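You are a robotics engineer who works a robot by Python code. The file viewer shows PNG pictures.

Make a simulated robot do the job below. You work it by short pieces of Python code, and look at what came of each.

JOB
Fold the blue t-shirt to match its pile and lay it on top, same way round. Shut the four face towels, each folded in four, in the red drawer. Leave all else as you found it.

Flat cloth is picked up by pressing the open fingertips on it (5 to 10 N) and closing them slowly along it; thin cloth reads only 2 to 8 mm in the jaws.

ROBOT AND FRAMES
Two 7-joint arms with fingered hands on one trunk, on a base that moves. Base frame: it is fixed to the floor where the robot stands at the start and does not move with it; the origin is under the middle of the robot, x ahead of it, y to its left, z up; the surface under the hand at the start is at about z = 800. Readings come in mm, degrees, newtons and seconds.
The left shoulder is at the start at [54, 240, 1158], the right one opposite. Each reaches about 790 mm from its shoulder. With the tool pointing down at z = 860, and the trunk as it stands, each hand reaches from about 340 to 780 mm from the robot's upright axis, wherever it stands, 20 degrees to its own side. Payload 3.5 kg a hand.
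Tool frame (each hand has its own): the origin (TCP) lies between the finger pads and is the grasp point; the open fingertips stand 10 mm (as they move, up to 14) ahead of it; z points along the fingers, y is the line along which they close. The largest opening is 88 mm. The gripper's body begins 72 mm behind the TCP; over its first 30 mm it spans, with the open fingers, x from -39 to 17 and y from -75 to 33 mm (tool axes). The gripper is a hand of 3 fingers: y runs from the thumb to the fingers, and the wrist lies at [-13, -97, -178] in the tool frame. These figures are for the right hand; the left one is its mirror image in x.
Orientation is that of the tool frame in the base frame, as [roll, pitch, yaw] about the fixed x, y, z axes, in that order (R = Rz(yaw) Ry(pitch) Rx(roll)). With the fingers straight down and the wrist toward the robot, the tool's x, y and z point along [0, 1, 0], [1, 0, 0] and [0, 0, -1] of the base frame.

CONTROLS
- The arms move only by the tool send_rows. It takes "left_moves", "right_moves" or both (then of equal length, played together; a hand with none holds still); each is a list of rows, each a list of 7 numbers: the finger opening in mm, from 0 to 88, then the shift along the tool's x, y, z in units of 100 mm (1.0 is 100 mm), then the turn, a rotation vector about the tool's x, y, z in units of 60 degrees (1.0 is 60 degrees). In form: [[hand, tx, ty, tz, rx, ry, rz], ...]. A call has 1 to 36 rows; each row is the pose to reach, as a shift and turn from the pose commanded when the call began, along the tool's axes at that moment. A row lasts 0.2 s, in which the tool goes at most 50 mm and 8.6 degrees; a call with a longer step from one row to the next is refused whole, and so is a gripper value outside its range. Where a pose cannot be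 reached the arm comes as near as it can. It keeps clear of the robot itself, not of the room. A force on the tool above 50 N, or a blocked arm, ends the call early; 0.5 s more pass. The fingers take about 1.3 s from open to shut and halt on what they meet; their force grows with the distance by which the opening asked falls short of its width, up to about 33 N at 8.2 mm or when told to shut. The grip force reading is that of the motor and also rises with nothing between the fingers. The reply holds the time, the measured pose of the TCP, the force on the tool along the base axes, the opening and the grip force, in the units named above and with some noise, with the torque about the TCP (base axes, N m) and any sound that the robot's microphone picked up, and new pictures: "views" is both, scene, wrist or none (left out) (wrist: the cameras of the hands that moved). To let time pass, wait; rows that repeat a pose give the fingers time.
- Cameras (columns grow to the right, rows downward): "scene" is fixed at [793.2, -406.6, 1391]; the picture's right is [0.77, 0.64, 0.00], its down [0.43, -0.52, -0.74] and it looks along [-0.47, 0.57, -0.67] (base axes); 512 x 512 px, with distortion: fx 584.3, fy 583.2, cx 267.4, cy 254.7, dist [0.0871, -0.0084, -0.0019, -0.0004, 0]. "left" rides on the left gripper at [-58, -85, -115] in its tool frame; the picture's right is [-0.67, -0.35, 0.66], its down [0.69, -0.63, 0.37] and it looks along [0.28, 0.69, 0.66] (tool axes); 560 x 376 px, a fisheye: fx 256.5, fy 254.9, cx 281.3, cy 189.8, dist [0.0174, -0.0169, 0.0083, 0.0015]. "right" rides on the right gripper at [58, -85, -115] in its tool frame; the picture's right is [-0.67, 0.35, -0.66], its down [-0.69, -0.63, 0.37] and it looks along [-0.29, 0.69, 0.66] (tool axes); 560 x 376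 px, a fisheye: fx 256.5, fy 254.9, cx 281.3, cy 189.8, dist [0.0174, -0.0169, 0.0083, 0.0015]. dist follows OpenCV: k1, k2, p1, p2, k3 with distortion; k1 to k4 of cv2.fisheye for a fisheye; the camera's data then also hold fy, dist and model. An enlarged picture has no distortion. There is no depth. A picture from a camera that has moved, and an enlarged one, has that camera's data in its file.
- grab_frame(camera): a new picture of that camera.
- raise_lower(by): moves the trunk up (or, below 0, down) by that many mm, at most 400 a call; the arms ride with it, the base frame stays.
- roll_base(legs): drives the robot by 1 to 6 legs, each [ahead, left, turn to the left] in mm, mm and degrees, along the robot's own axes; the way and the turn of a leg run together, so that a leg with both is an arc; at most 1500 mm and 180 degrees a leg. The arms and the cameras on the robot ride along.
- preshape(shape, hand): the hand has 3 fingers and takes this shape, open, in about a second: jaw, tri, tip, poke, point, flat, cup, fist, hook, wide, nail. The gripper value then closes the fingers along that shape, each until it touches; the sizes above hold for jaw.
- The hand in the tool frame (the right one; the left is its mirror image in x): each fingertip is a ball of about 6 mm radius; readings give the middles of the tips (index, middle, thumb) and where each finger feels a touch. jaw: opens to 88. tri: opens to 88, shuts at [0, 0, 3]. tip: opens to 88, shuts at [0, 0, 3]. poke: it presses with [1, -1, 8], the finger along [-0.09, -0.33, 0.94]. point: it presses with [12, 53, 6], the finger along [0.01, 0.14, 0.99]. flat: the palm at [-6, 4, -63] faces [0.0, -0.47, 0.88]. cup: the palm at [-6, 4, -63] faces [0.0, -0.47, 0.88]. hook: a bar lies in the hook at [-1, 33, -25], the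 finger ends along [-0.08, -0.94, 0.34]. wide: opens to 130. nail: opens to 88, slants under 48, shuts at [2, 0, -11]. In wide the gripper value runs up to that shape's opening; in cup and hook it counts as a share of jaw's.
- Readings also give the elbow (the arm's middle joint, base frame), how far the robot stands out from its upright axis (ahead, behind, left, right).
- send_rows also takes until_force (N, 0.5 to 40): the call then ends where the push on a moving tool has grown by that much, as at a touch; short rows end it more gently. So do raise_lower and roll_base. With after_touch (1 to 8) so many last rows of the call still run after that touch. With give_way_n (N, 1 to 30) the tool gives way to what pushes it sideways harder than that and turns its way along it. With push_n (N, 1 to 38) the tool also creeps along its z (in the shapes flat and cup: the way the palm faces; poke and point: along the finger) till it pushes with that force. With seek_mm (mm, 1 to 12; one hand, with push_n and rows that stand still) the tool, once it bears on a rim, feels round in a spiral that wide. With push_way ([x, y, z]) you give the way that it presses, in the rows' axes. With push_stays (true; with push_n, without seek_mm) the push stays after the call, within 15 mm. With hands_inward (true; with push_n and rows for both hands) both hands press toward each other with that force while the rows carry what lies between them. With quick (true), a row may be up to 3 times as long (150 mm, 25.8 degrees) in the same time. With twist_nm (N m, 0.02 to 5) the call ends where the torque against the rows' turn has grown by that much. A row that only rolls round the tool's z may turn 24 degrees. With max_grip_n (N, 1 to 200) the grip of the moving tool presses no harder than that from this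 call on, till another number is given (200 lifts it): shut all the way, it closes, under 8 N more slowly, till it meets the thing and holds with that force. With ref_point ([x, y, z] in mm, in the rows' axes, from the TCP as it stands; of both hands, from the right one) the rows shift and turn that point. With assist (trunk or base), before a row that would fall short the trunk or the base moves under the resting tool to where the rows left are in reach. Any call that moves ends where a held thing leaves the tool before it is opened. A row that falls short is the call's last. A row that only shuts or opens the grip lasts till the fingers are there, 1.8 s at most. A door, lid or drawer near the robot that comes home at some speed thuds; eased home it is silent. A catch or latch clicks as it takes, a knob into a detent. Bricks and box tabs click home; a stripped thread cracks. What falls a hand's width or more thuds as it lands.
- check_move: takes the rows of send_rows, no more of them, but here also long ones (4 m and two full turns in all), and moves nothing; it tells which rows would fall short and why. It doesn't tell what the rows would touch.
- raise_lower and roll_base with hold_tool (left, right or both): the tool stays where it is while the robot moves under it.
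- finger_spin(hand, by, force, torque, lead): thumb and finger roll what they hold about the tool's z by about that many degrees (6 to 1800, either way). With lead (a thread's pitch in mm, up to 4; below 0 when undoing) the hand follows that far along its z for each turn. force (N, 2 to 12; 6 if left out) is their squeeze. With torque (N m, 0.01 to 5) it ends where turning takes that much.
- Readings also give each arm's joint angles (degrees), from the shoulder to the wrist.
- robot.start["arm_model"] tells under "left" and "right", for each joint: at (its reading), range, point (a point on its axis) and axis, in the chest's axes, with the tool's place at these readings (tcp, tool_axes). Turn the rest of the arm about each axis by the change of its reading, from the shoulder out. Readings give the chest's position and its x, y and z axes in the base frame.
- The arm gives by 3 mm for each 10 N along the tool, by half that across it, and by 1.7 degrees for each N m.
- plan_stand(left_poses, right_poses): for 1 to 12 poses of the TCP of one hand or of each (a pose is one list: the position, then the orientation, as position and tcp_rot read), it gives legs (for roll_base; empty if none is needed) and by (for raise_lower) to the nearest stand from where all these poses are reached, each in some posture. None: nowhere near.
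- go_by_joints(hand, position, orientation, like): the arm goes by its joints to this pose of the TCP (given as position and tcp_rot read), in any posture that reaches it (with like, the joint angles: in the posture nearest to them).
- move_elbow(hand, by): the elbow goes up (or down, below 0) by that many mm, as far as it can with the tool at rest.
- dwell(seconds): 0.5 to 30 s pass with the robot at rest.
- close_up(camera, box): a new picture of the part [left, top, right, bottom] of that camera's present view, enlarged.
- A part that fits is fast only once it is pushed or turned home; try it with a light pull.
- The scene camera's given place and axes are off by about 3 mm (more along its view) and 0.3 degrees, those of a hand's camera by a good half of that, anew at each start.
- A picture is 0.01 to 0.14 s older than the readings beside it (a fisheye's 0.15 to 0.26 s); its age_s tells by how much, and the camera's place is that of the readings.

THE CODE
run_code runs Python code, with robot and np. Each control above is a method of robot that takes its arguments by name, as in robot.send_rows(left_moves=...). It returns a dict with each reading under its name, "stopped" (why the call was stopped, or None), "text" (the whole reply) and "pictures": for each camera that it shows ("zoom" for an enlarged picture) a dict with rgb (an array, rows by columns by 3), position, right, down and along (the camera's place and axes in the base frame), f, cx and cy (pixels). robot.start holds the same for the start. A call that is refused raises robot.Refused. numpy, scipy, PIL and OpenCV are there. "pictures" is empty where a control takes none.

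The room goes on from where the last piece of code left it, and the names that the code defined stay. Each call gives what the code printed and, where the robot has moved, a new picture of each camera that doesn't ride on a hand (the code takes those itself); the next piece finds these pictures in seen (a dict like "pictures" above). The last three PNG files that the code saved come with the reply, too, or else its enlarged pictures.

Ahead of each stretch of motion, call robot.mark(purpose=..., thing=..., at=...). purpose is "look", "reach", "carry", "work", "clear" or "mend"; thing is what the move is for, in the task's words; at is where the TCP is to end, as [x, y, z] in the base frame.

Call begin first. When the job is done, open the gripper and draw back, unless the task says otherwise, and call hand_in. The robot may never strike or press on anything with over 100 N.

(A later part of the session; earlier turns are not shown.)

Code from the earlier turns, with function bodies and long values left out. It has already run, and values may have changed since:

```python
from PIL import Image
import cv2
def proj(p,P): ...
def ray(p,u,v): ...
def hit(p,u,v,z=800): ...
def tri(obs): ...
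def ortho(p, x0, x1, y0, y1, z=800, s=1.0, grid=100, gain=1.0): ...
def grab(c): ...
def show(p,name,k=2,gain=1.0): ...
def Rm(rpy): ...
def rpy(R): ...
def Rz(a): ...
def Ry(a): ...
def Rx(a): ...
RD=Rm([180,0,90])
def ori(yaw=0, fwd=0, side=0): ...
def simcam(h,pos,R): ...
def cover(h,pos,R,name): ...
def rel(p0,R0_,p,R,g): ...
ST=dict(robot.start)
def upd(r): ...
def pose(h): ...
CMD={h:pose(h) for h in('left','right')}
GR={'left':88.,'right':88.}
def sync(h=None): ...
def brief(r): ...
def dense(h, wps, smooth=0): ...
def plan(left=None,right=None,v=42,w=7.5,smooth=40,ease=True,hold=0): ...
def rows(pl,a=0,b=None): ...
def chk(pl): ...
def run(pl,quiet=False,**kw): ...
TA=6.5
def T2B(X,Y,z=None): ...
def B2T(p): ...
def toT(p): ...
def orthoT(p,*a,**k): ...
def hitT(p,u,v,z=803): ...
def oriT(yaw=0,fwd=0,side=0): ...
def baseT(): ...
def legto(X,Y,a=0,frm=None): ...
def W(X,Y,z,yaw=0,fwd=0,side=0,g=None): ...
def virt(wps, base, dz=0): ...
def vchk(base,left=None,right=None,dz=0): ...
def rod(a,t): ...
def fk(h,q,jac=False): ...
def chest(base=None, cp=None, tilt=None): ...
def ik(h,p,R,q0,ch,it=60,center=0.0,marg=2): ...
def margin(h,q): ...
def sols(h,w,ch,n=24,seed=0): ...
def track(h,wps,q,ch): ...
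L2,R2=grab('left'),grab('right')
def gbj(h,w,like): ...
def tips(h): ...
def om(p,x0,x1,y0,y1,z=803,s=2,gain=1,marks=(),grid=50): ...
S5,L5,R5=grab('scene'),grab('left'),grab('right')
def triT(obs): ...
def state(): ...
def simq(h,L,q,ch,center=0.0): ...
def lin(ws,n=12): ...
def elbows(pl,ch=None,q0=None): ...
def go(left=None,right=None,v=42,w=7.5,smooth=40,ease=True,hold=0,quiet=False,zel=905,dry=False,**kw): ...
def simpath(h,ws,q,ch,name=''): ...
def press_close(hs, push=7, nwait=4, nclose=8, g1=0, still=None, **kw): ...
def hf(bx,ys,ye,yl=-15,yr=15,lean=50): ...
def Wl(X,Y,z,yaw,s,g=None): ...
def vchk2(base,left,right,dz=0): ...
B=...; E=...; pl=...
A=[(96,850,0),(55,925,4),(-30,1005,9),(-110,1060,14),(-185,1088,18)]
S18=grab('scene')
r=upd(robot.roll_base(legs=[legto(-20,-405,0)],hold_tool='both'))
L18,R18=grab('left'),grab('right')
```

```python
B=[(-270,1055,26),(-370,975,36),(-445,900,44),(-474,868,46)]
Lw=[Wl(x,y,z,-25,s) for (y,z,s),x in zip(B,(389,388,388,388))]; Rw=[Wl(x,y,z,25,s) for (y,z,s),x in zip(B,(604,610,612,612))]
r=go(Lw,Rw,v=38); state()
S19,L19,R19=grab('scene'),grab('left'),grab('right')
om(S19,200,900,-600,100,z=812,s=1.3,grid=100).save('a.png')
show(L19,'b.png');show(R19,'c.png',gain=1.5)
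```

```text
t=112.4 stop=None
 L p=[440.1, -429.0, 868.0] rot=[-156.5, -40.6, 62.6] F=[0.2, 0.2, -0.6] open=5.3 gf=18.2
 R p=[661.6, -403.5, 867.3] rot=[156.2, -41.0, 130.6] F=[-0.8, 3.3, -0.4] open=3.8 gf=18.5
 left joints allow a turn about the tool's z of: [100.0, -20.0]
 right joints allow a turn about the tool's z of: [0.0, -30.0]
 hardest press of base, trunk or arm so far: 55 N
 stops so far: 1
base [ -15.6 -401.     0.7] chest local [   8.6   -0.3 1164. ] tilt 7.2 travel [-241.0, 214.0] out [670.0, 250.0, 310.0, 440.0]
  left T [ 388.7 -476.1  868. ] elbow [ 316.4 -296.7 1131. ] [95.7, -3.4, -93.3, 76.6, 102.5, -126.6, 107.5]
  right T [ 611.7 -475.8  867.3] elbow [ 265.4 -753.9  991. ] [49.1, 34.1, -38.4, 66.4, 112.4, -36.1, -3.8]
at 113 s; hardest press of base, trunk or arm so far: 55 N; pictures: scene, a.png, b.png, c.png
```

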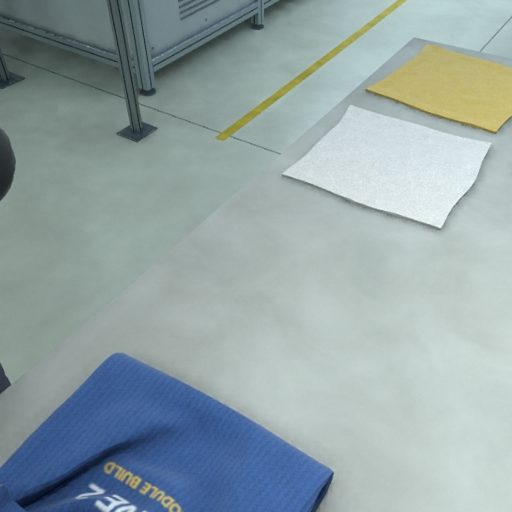

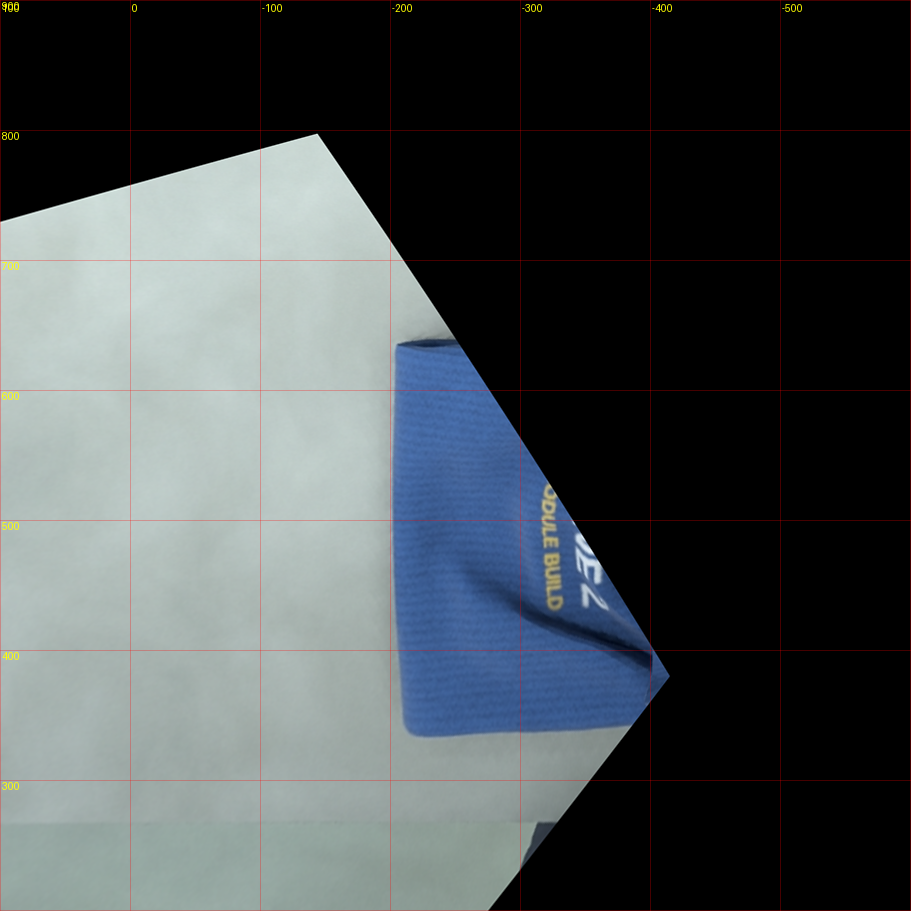

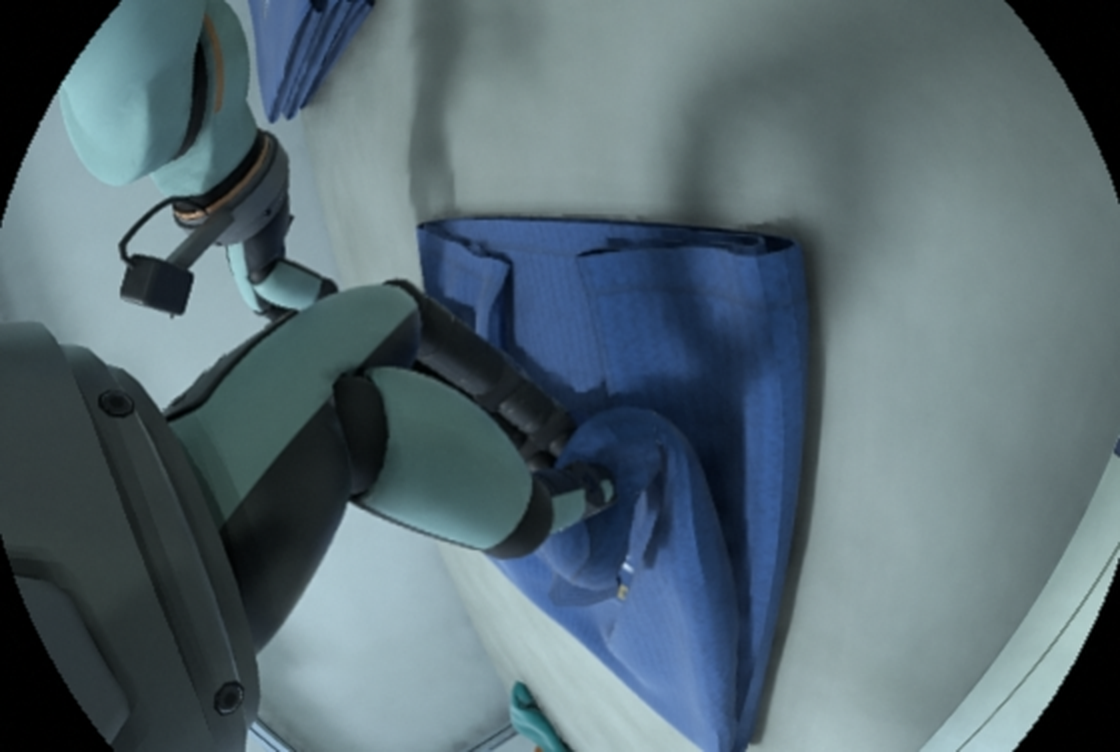

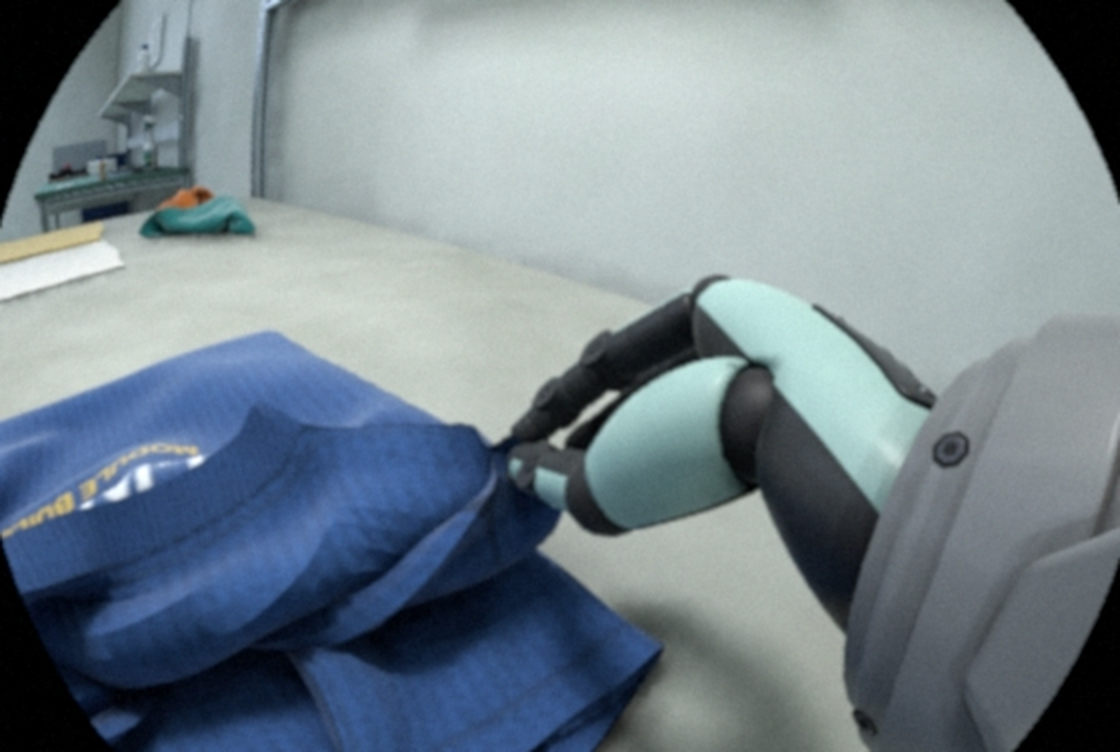

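```python
r=go([Wl(384,-494,850,-25,46),Wl(384,-498,840,-25,46)],[Wl(617,-494,850,25,46),Wl(617,-498,840,25,46)],v=16)
robot.mark(purpose='clear',thing='the blue t-shirt, shoulders',at=T2B(420,-470,920).tolist())
Lw=[Wl(380,-498,840,-25,46,26),Wl(376,-520,858,-25,42,40),Wl(385,-530,910,-20,22,44),Wl(400,-480,940,0,0,44)]
Rw=[Wl(620,-498,840,25,46,26),Wl(624,-520,858,25,42,40),Wl(615,-540,910,30,22,44),Wl(600,-540,950,45,0,44)]
r=go(Lw,Rw,v=30); state()
S20,L20,R20=grab('scene'),grab('left'),grab('right')
om(R20,280,730,-620,-150,z=818,s=1.8,gain=1.5).save('a.png')
show(L20,'b.png');show(R20,'c.png',gain=1.5)
```

```text
t=117.0 stop=None
 L p=[437.4, -451.3, 839.7] rot=[-156.1, -40.7, 62.8] F=[-0.8, 0.1, 0.0] open=5.3 gf=18.2
 R p=[669.9, -424.4, 841.3] rot=[156.3, -40.6, 130.7] F=[-0.9, 3.2, -0.4] open=3.8 gf=17.7
 left joints allow a turn about the tool's z of: [90.0, -10.0]
 right joints allow a turn about the tool's z of: [10.0, -20.0]
 hardest press of base, trunk or arm so far: 55 N
 stops so far: 1
t=119.8 stop=None
 L p=[451.9, -431.7, 939.9] rot=[179.7, 0.1, 96.1] F=[-0.1, -0.4, 0.3] open=43.4 gf=0.0
 R p=[656.7, -468.7, 949.3] rot=[-180.0, 0.0, 141.0] F=[0.8, 0.5, -2.4] open=43.2 gf=0.1
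 left joints allow a turn about the tool's z of: [180.0, -30.0]
 right joints allow a turn about the tool's z of: [120.0, -60.0]
 hardest press of base, trunk or arm so far: 55 N
 stops so far: 1
base [ -15.6 -401.     0.7] chest local [   8.7    0.  1164.6] tilt 7.2 travel [-241.0, 214.0] out [670.0, 250.0, 300.0, 470.0]
  left T [ 400.1 -480.1  939.9] elbow [ 349.2 -185.7 1161. ] [94.0, 19.3, -81.8, 107.1, 86.5, -113.9, 144.9]
  right T [ 599.4 -540.   949.3] elbow [ 306.6 -789.8 1122. ] [72.5, 50.5, -57.2, 80.4, 98.0, -65.3, 15.9]
at 120 s; hardest press of base, trunk or arm so far: 55 N; pictures: scene, a.png, b.png, c.png
```

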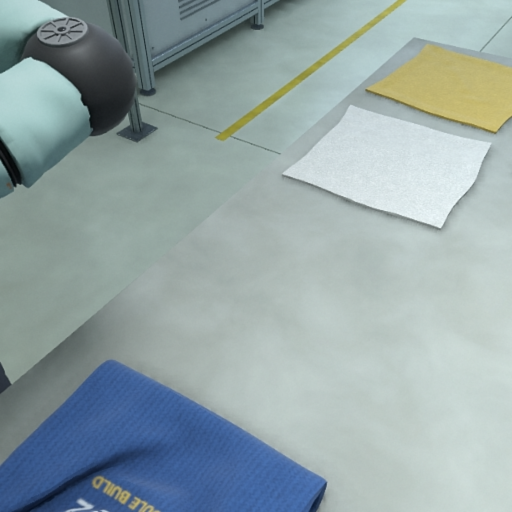

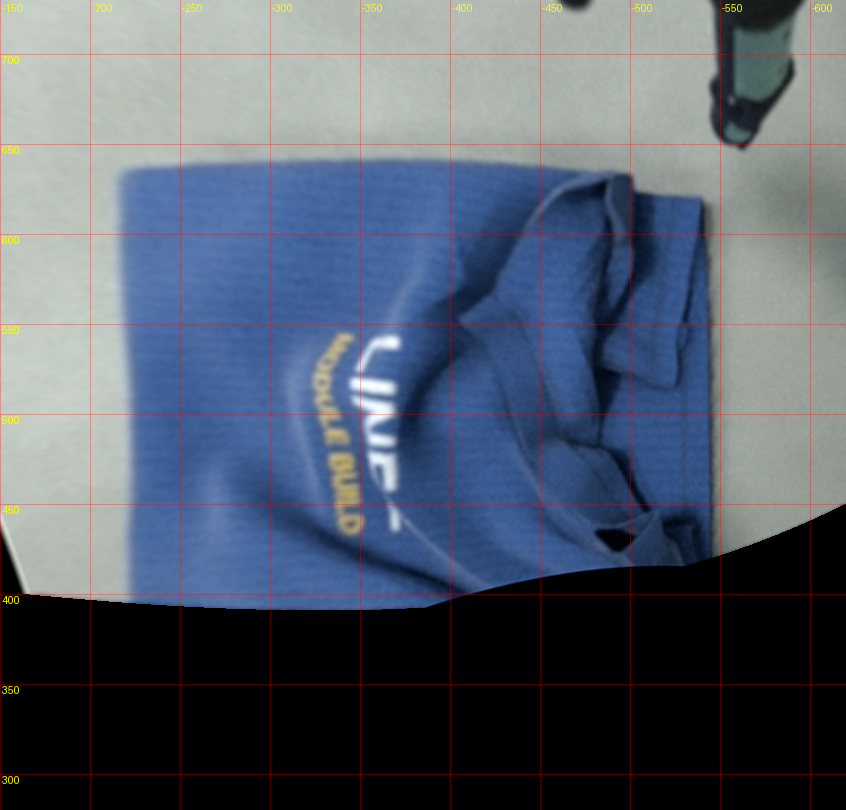

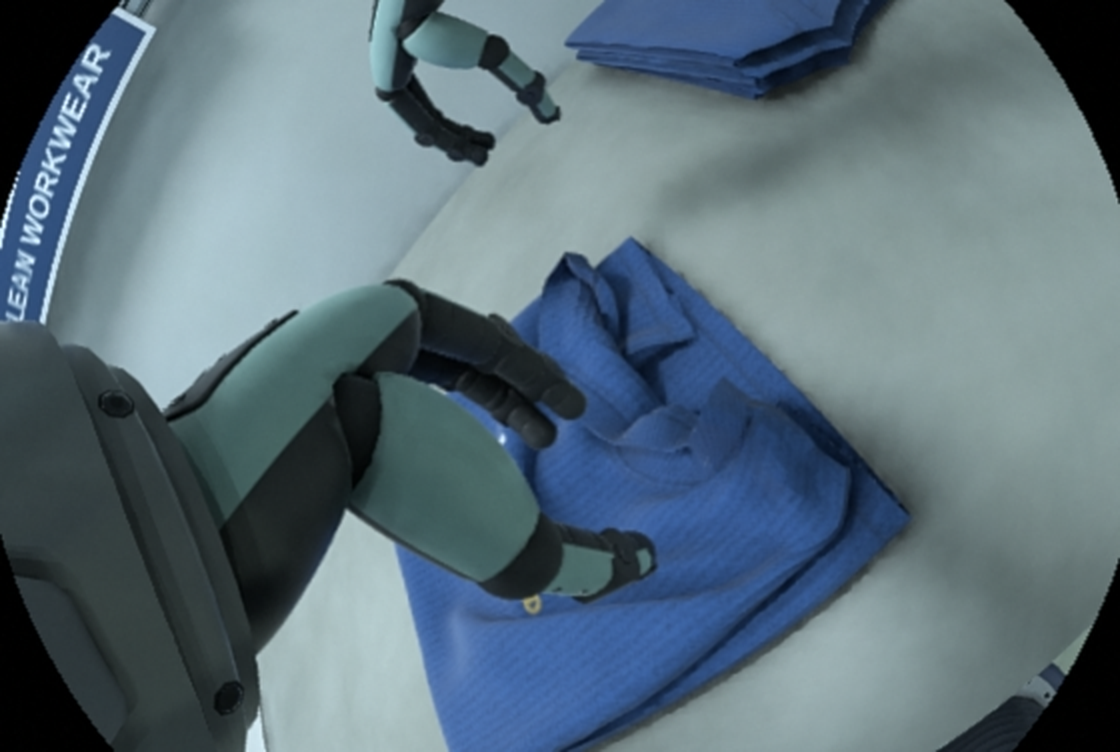

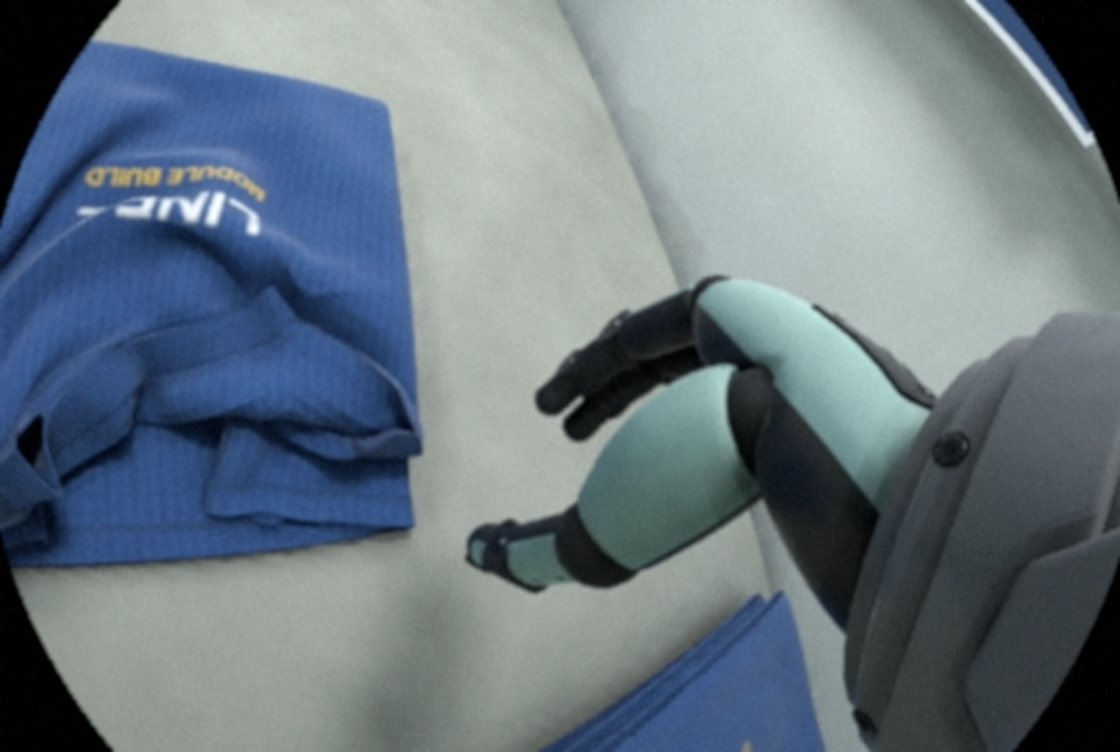

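```python
Za=robot.close_up(camera='right',box=[0,50,240,290])['pictures']['zoom']; show(Za,'a.png',k=1.8,gain=1.8)
Zb=robot.close_up(camera='left',box=[240,100,470,330])['pictures']['zoom']; show(Zb,'b.png',k=1.8,gain=1.5)
om(L20,280,730,-620,-150,z=825,s=1.8,gain=1.3).save('c.png')
print('far corner',triT([(R20,210,226),(L20,285,127)]))
print('hem far',triT([(R20,206,262),(L20,316,119)]))
print('flap corner',triT([(R20,104,257),(L20,347,168)]))
print('D',triT([(R20,47,89),(S20,97,482)]))
```

```text
far corner (array([ 614.8, -505.7,  851. ]), [2.1, 2.1])
hem far (array([ 619.1, -540.4,  818.5]), [1.6, 1.6])
flap corner (array([ 516.3, -524.4,  811.1]), [0.2, 0.2])
D (array([ 439.5, -345.4,  816.1]), [0.7, 0.7])
at 120 s; hardest press of base, trunk or arm so far: 55 N; pictures: a.png, b.png, c.png
```

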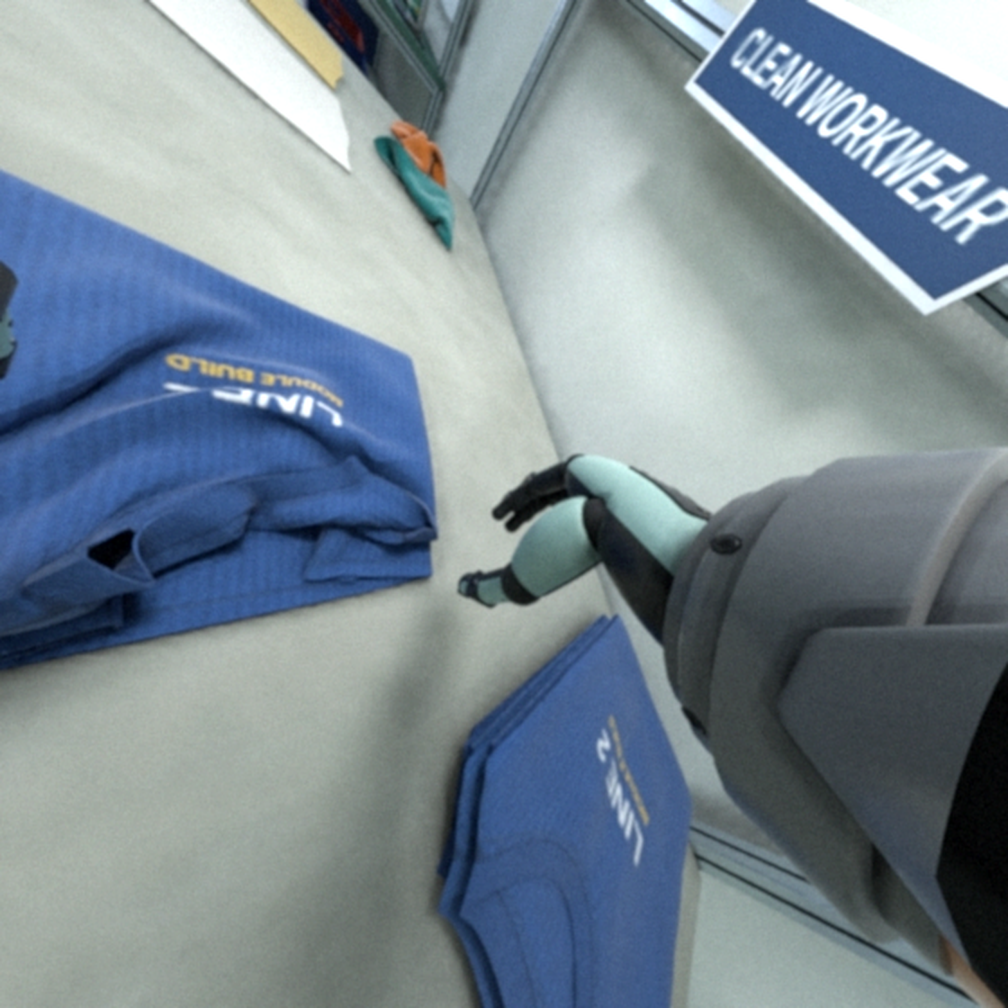

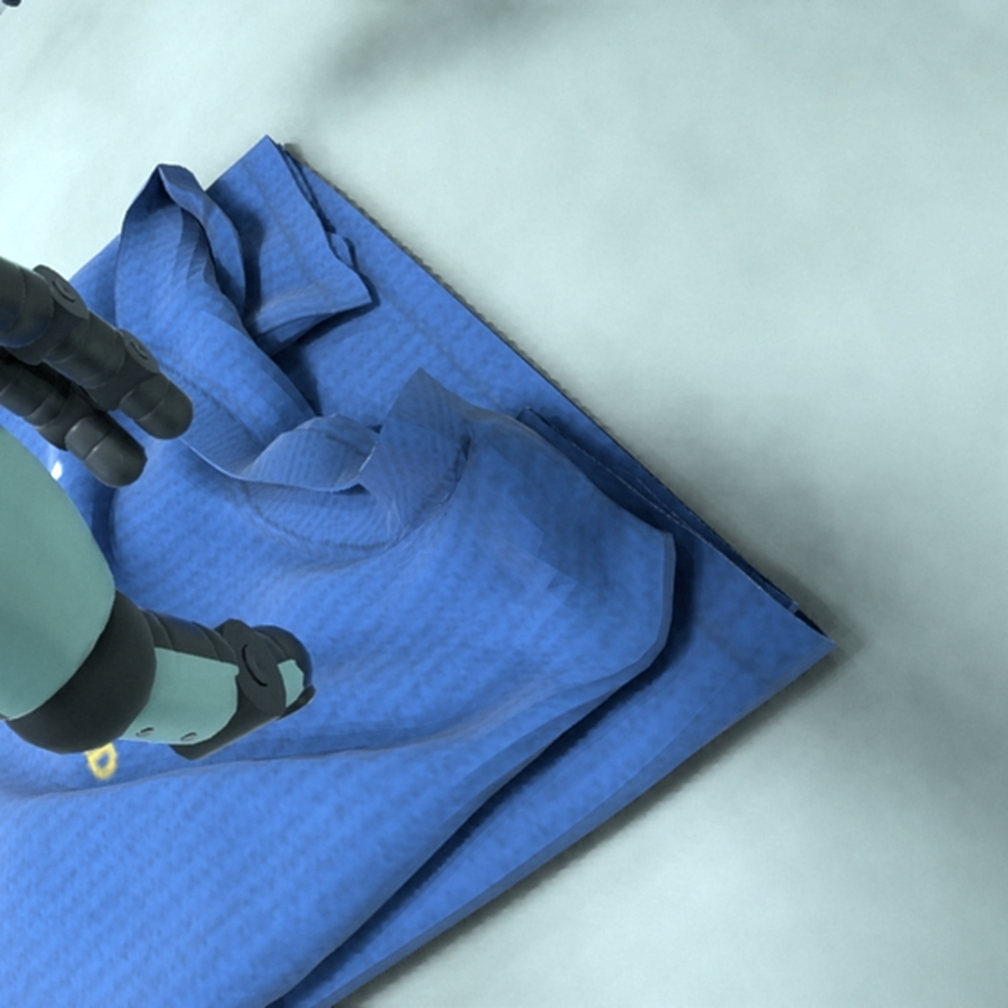

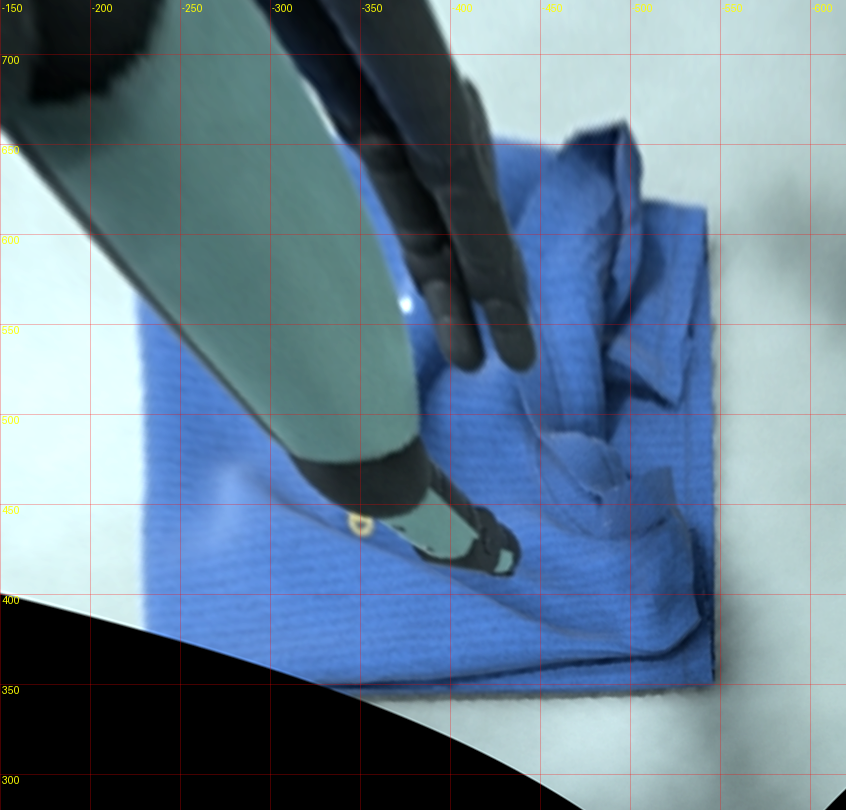

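```python
robot.mark(purpose='work',thing='the blue t-shirt, collar stroked flat',at=T2B(580,-580,829).tolist())
Rw=[W(570,-420,895,25,0,g=44),W(562,-378,862,20,0),W(562,-380,833,20),W(568,-450,832,20),W(580,-580,828,20),W(590,-600,880,35),W(595,-570,950,55)]
Lw=[W(380,-440,940,0,0),W(370,-420,940),W(370,-420,940),W(370,-420,940),W(370,-420,940),W(380,-450,940),W(390,-480,940)]
r=go(None,Rw,v=26,smooth=12); state()
L21,R21=grab('left'),grab('right')
om(R21,280,730,-620,-150,z=818,s=1.8,gain=1.5).save('a.png')
show(L21,'b.png');show(R21,'c.png',gain=1.5)
```

```text
Traceback (most recent call last):
  File "code48", line 5, in <module>
    r=go(None,Rw,v=26,smooth=12); state()
  File "code26", line 14, in go
    if not t.startswith('every row is in reach') and 'assist' not in kw: raise RuntimeError('NOT MOVED: '+t)
                                                                         ^^^^^^^^^^^^^^^^^^^^^^^^^^^^^^^^^^^
RuntimeError: NOT MOVED: right hand would fall short: row 10, 11, 12, 13, 14, 15, 16, 17, 18, 19, 20 (row 10: the arm would meet the other arm; short by 3.0 mm and 0.0 degrees; another posture of the arm reaches the last pose; with assist the robot looks for a place from which the rows are in reach)
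at 120 s; hardest press of base, trunk or arm so far: 55 N; pictures: scene
```

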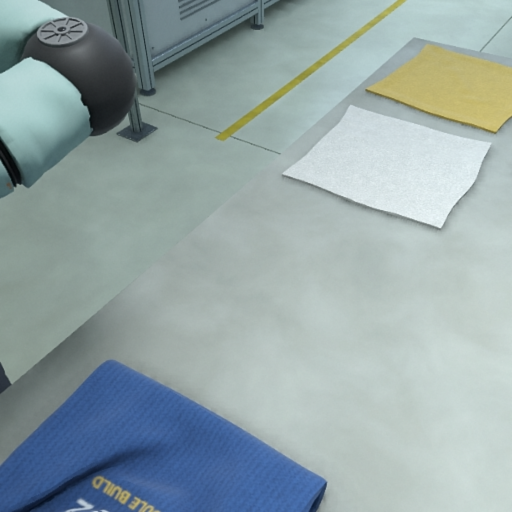

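```python
Rw=[W(575,-440,900,25,0,g=44),W(562,-378,862,20,0),W(562,-380,833,20),W(568,-450,832,20),W(580,-580,828,20),W(590,-600,880,35),W(595,-570,950,55)]
Lw=[W(390,-340,935,-15,0),W(385,-250,930,-25),W(385,-240,930,-25),W(385,-240,930,-25),W(390,-270,930,-25),W(400,-310,925,-25),W(420,-350,920,-25)]
r=go(Lw,Rw,v=28,smooth=12); state()
L21,R21=grab('left'),grab('right')
om(R21,280,730,-620,-150,z=818,s=1.8,gain=1.5).save('a.png')
om(L21,280,730,-620,-150,z=818,s=1.8,gain=1.3).save('b.png');show(R21,'c.png',gain=1.5)
```

```text
t=125.2 stop=None
 L p=[455.6, -299.3, 920.4] rot=[-179.8, 0.1, 71.7] F=[-1.2, 0.6, 1.0] open=43.4 gf=0.0
 R p=[655.6, -499.1, 949.9] rot=[179.9, 0.1, 151.8] F=[0.4, 1.4, -2.2] open=44.2 gf=0.0
 left joints allow a turn about the tool's z of: [160.0, -50.0]
 right joints allow a turn about the tool's z of: [160.0, -50.0]
 hardest press of base, trunk or arm so far: 55 N
 stops so far: 1
base [ -15.6 -401.     0.7] chest local [   8.8    0.8 1164.2] tilt 7.2 travel [-241.0, 214.0] out [660.0, 250.0, 450.0, 480.0]
  left T [ 418.8 -349.   920.4] elbow [ 306.6  -11.8 1134. ] [77.8, 50.0, -76.3, 124.8, 67.3, -84.2, 97.7]
  right T [ 594.9 -570.1  949.9] elbow [ 299.8 -805.1 1133. ] [73.5, 54.4, -59.8, 76.8, 113.2, -64.7, -5.3]
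at 125 s; hardest press of base, trunk or arm so far: 55 N; pictures: scene, a.png, b.png, c.png
```

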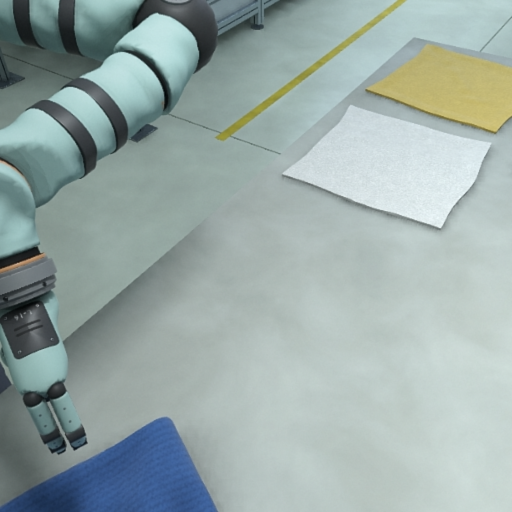

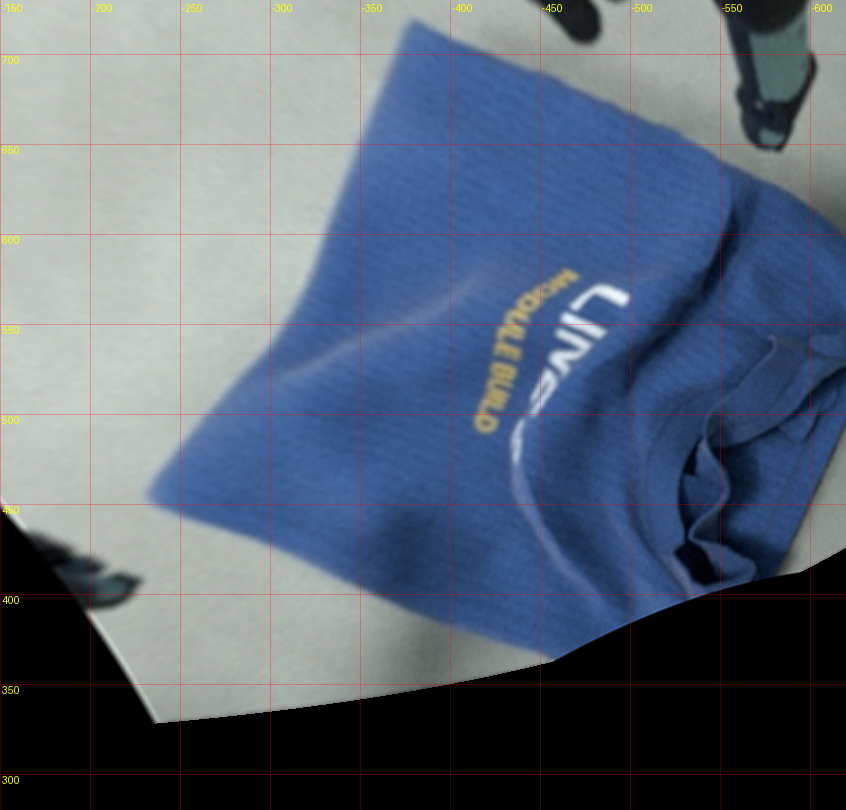

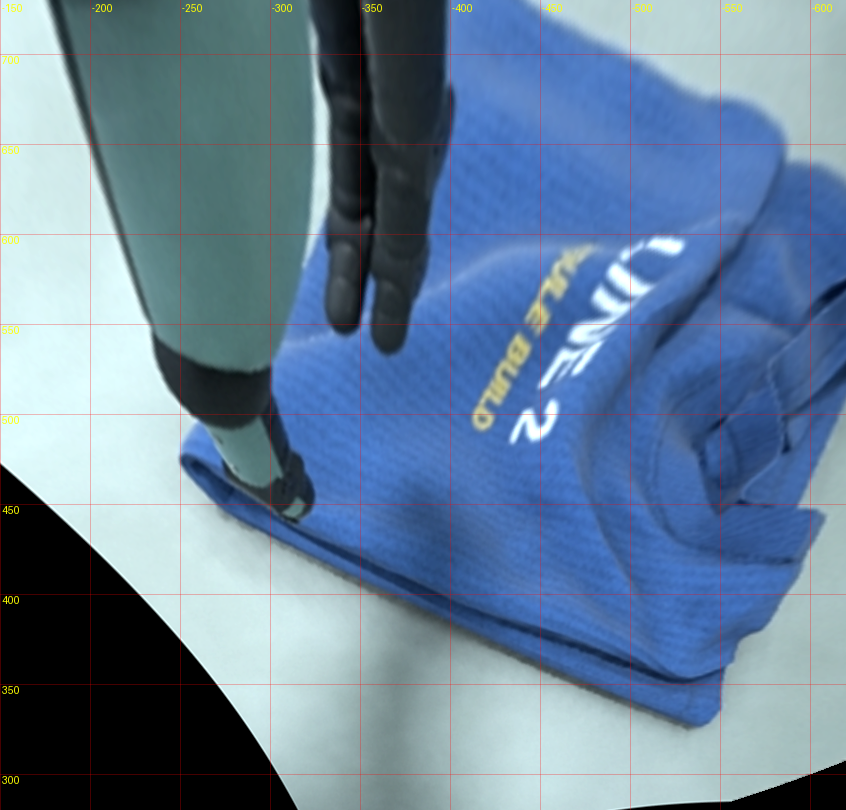

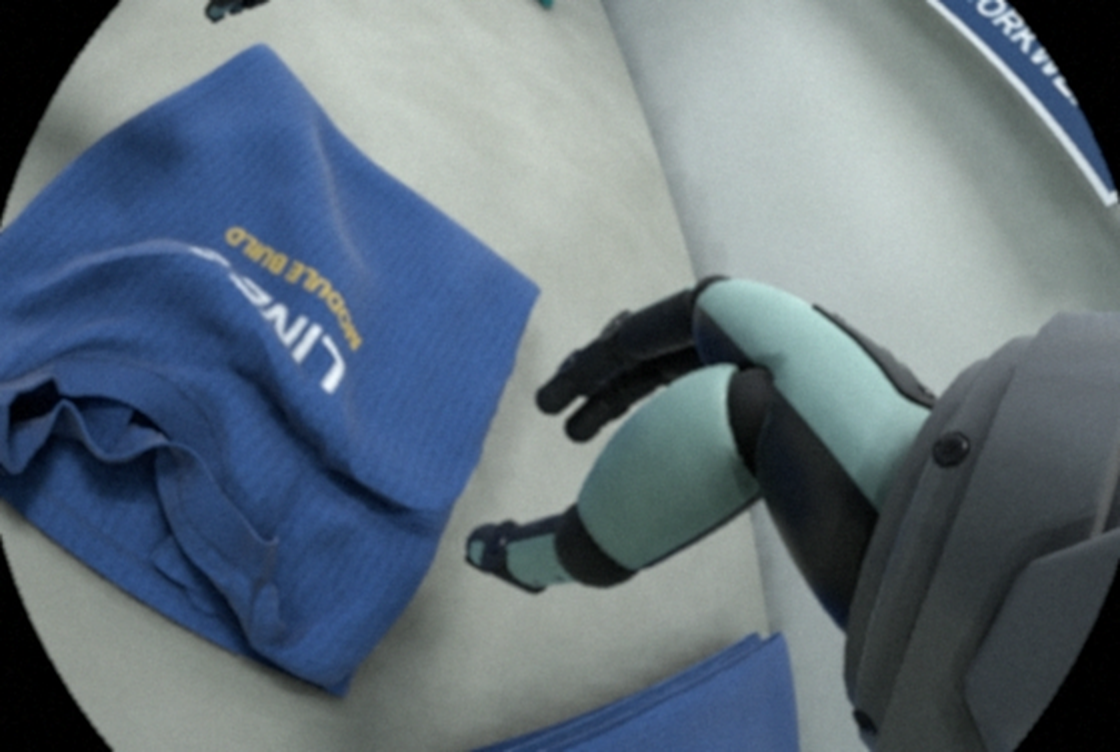

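```python
om(R21,280,780,-800,-200,z=818,s=1.7,gain=1.6).save('a.png')
Za=robot.close_up(camera='right',box=[20,170,220,370])['pictures']['zoom']; show(Za,'b.png',k=1.8,gain=1.9)
show(L21,'c.png',gain=1.3)
```

```text
at 125 s; hardest press of base, trunk or arm so far: 55 N; pictures: a.png, b.png, c.png
```

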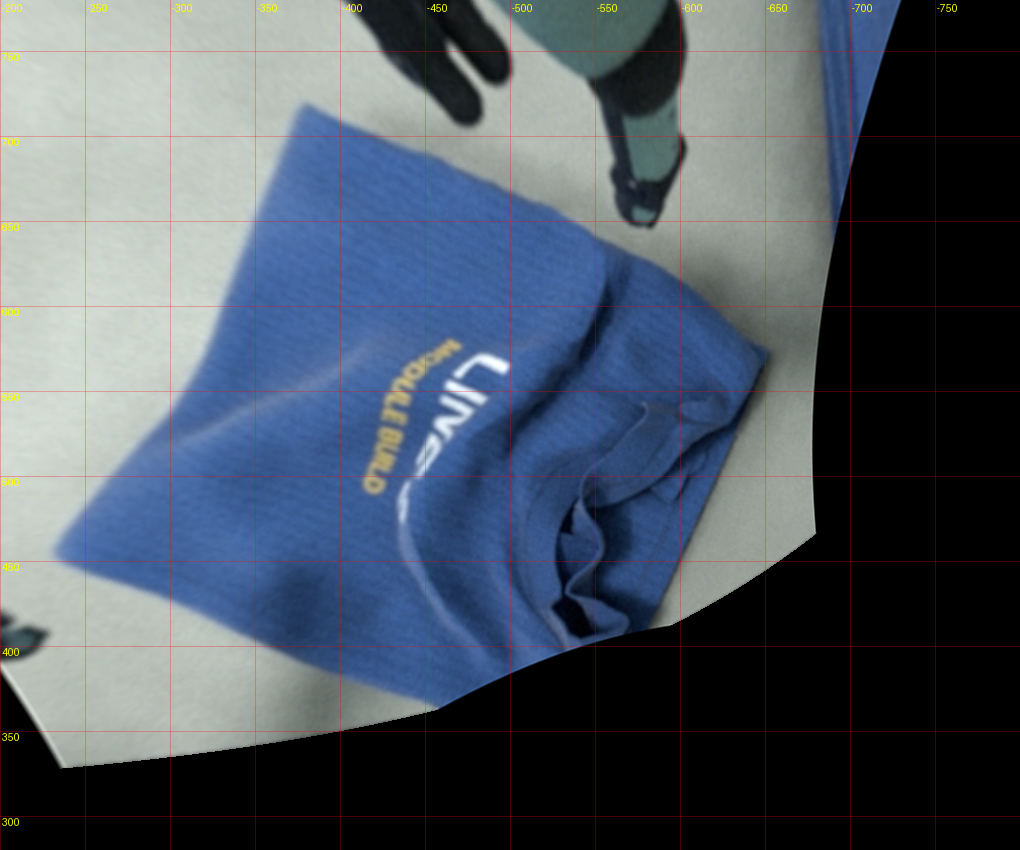

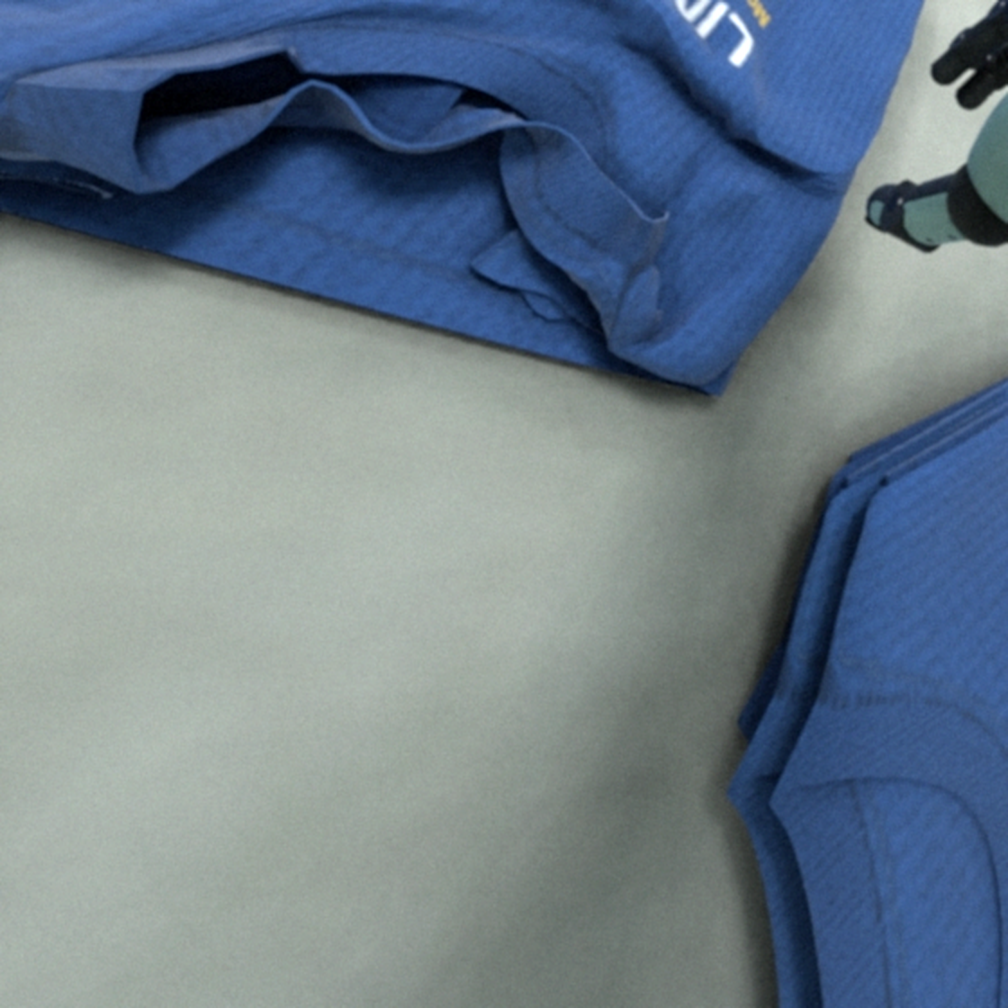

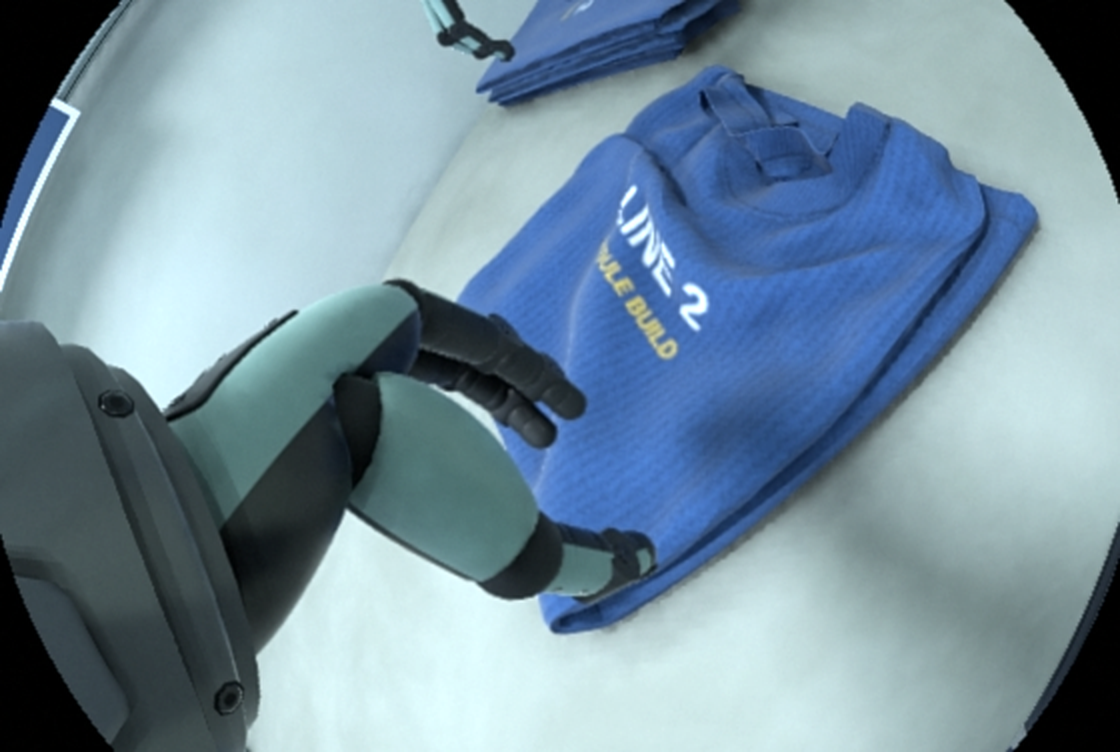

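```python
from scipy import ndimage as ndi
def sweep(pa,pb,x0,x1,y0,y1,zs,s=1.0,win=21):
    best=None
    for z in zs:
        A=np.array(orthoT(pa,x0,x1,y0,y1,z=z,s=s,grid=0).convert('L'),float); B=np.array(orthoT(pb,x0,x1,y0,y1,z=z,s=s,grid=0).convert('L'),float)
        ok=(A>0)&(B>0); A=np.log(A+8);B=np.log(B+8)
        A=ndi.gaussian_filter(A,1)-ndi.gaussian_filter(A,8); B=ndi.gaussian_filter(B,1)-ndi.gaussian_filter(B,8)
        f=lambda a:ndi.gaussian_filter(a,win/3)
        c=f(A*B)/np.sqrt(f(A*A)*f(B*B)+1e-9); c[~ok]=-1
        if best is None: best=c; Z=np.full_like(c,z)
        else: m=c>best; best[m]=c[m]; Z[m]=z
    return Z,best
Z,c=sweep(L21,R21,300,740,-680,-220,range(800,880,3))
im=cv2.applyColorMap(np.clip((Z-800)*3.2,0,255).astype('u1'),cv2.COLORMAP_JET)[...,::-1].copy(); im[c<0.45]=0
Image.fromarray(im).resize((920,880)).save('a.png')
for n,a,b in (('D',(236,238),(668,350)),('L',(334,392),(632,188)),('hem far',(344,695),(716,68)),('fold near',(262,46),(556,630)),('neck far',(281,543),(700,95))):
    print(n,triT([(R21,a[0]/2,a[1]/2),(L21,b[0]/2,b[1]/2)]))
print(hitT(L21,1038/2,215/2,808),hitT(L21,1025/2,195/2,808),hitT(L21,980/2,182/2,825),hitT(L21,858/2,104/2,830))
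Zb=robot.close_up(camera='left',box=[330,0,530,200])['pictures']['zoom']; show(Zb,'b.png',k=1.8,gain=1.4)
```

```text
D (array([ 497.5, -418.3,  815.3]), [1.1, 1.1])
L (array([ 562. , -509. ,  842.1]), [0.8, 0.8])
hem far (array([ 572.6, -652.2,  820.1]), [1.0, 1.0])
fold near (array([ 459. , -261.8,  835.6]), [0.7, 0.7])
neck far (array([ 538.5, -584.2,  850.3]), [1.1, 1.1])
[ 326.4 -547.   808. ] [ 334.7 -558.1  808. ] [ 357.2 -547.   825. ] [ 434.8 -592.5  830. ]
at 125 s; hardest press of base, trunk or arm so far: 55 N; pictures: a.png, b.png
```

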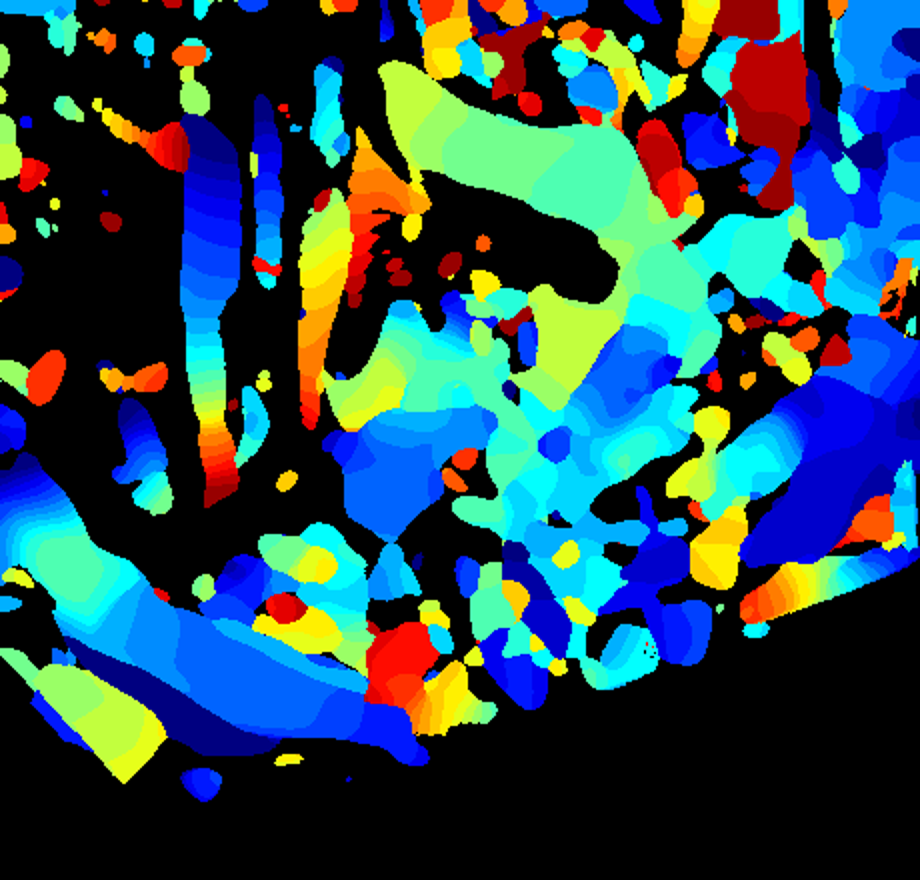

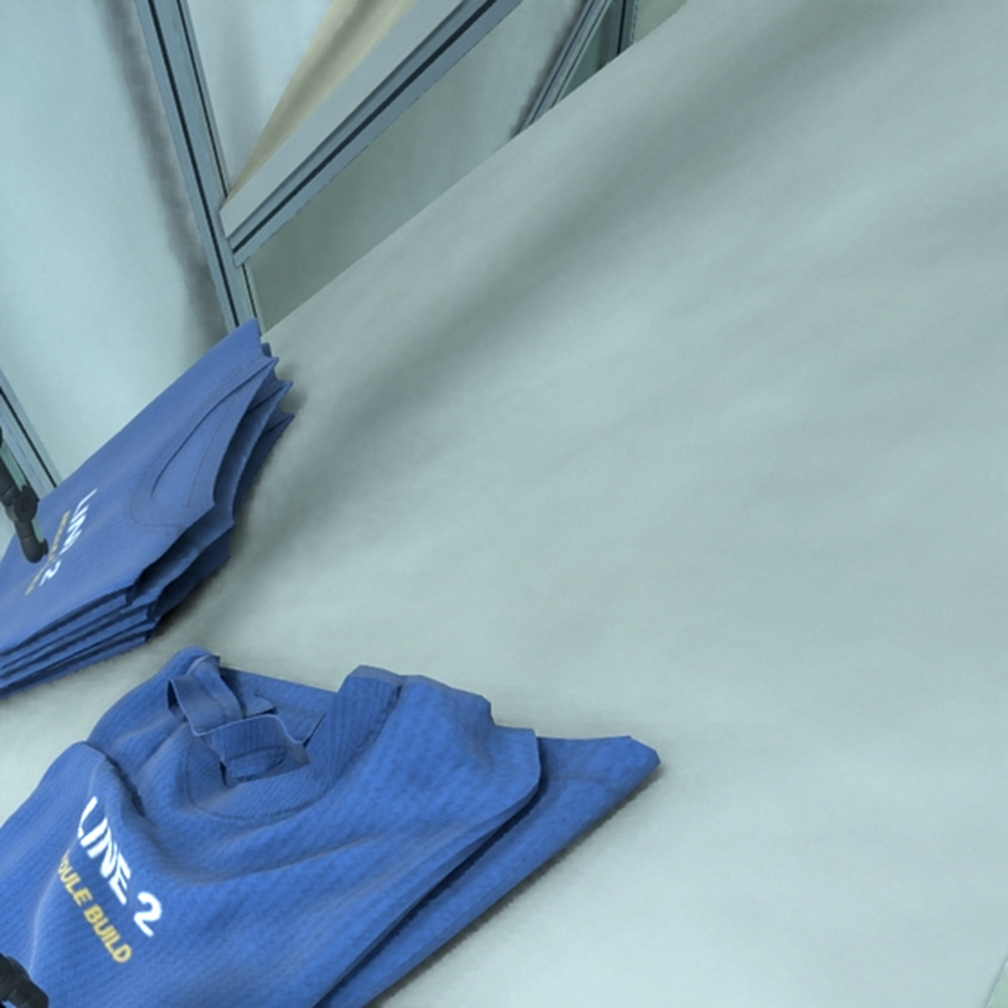

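```python
def crop(p,box,name,k=4,gain=1.5):
    im=np.clip(p['rgb']*float(gain),0,255).astype('u1'); I=Image.fromarray(im).crop(box); I.resize((I.width*k,I.height*k),Image.BICUBIC).save(name)
crop(L5,(100,276,300,376),'a.png',5)
crop(L2,(220,190,320,250),'b.png',8,1.3)
show(R5,'c.png',gain=1.8)
```

```text
at 125 s; hardest press of base, trunk or arm so far: 55 N; pictures: a.png, b.png, c.png
```

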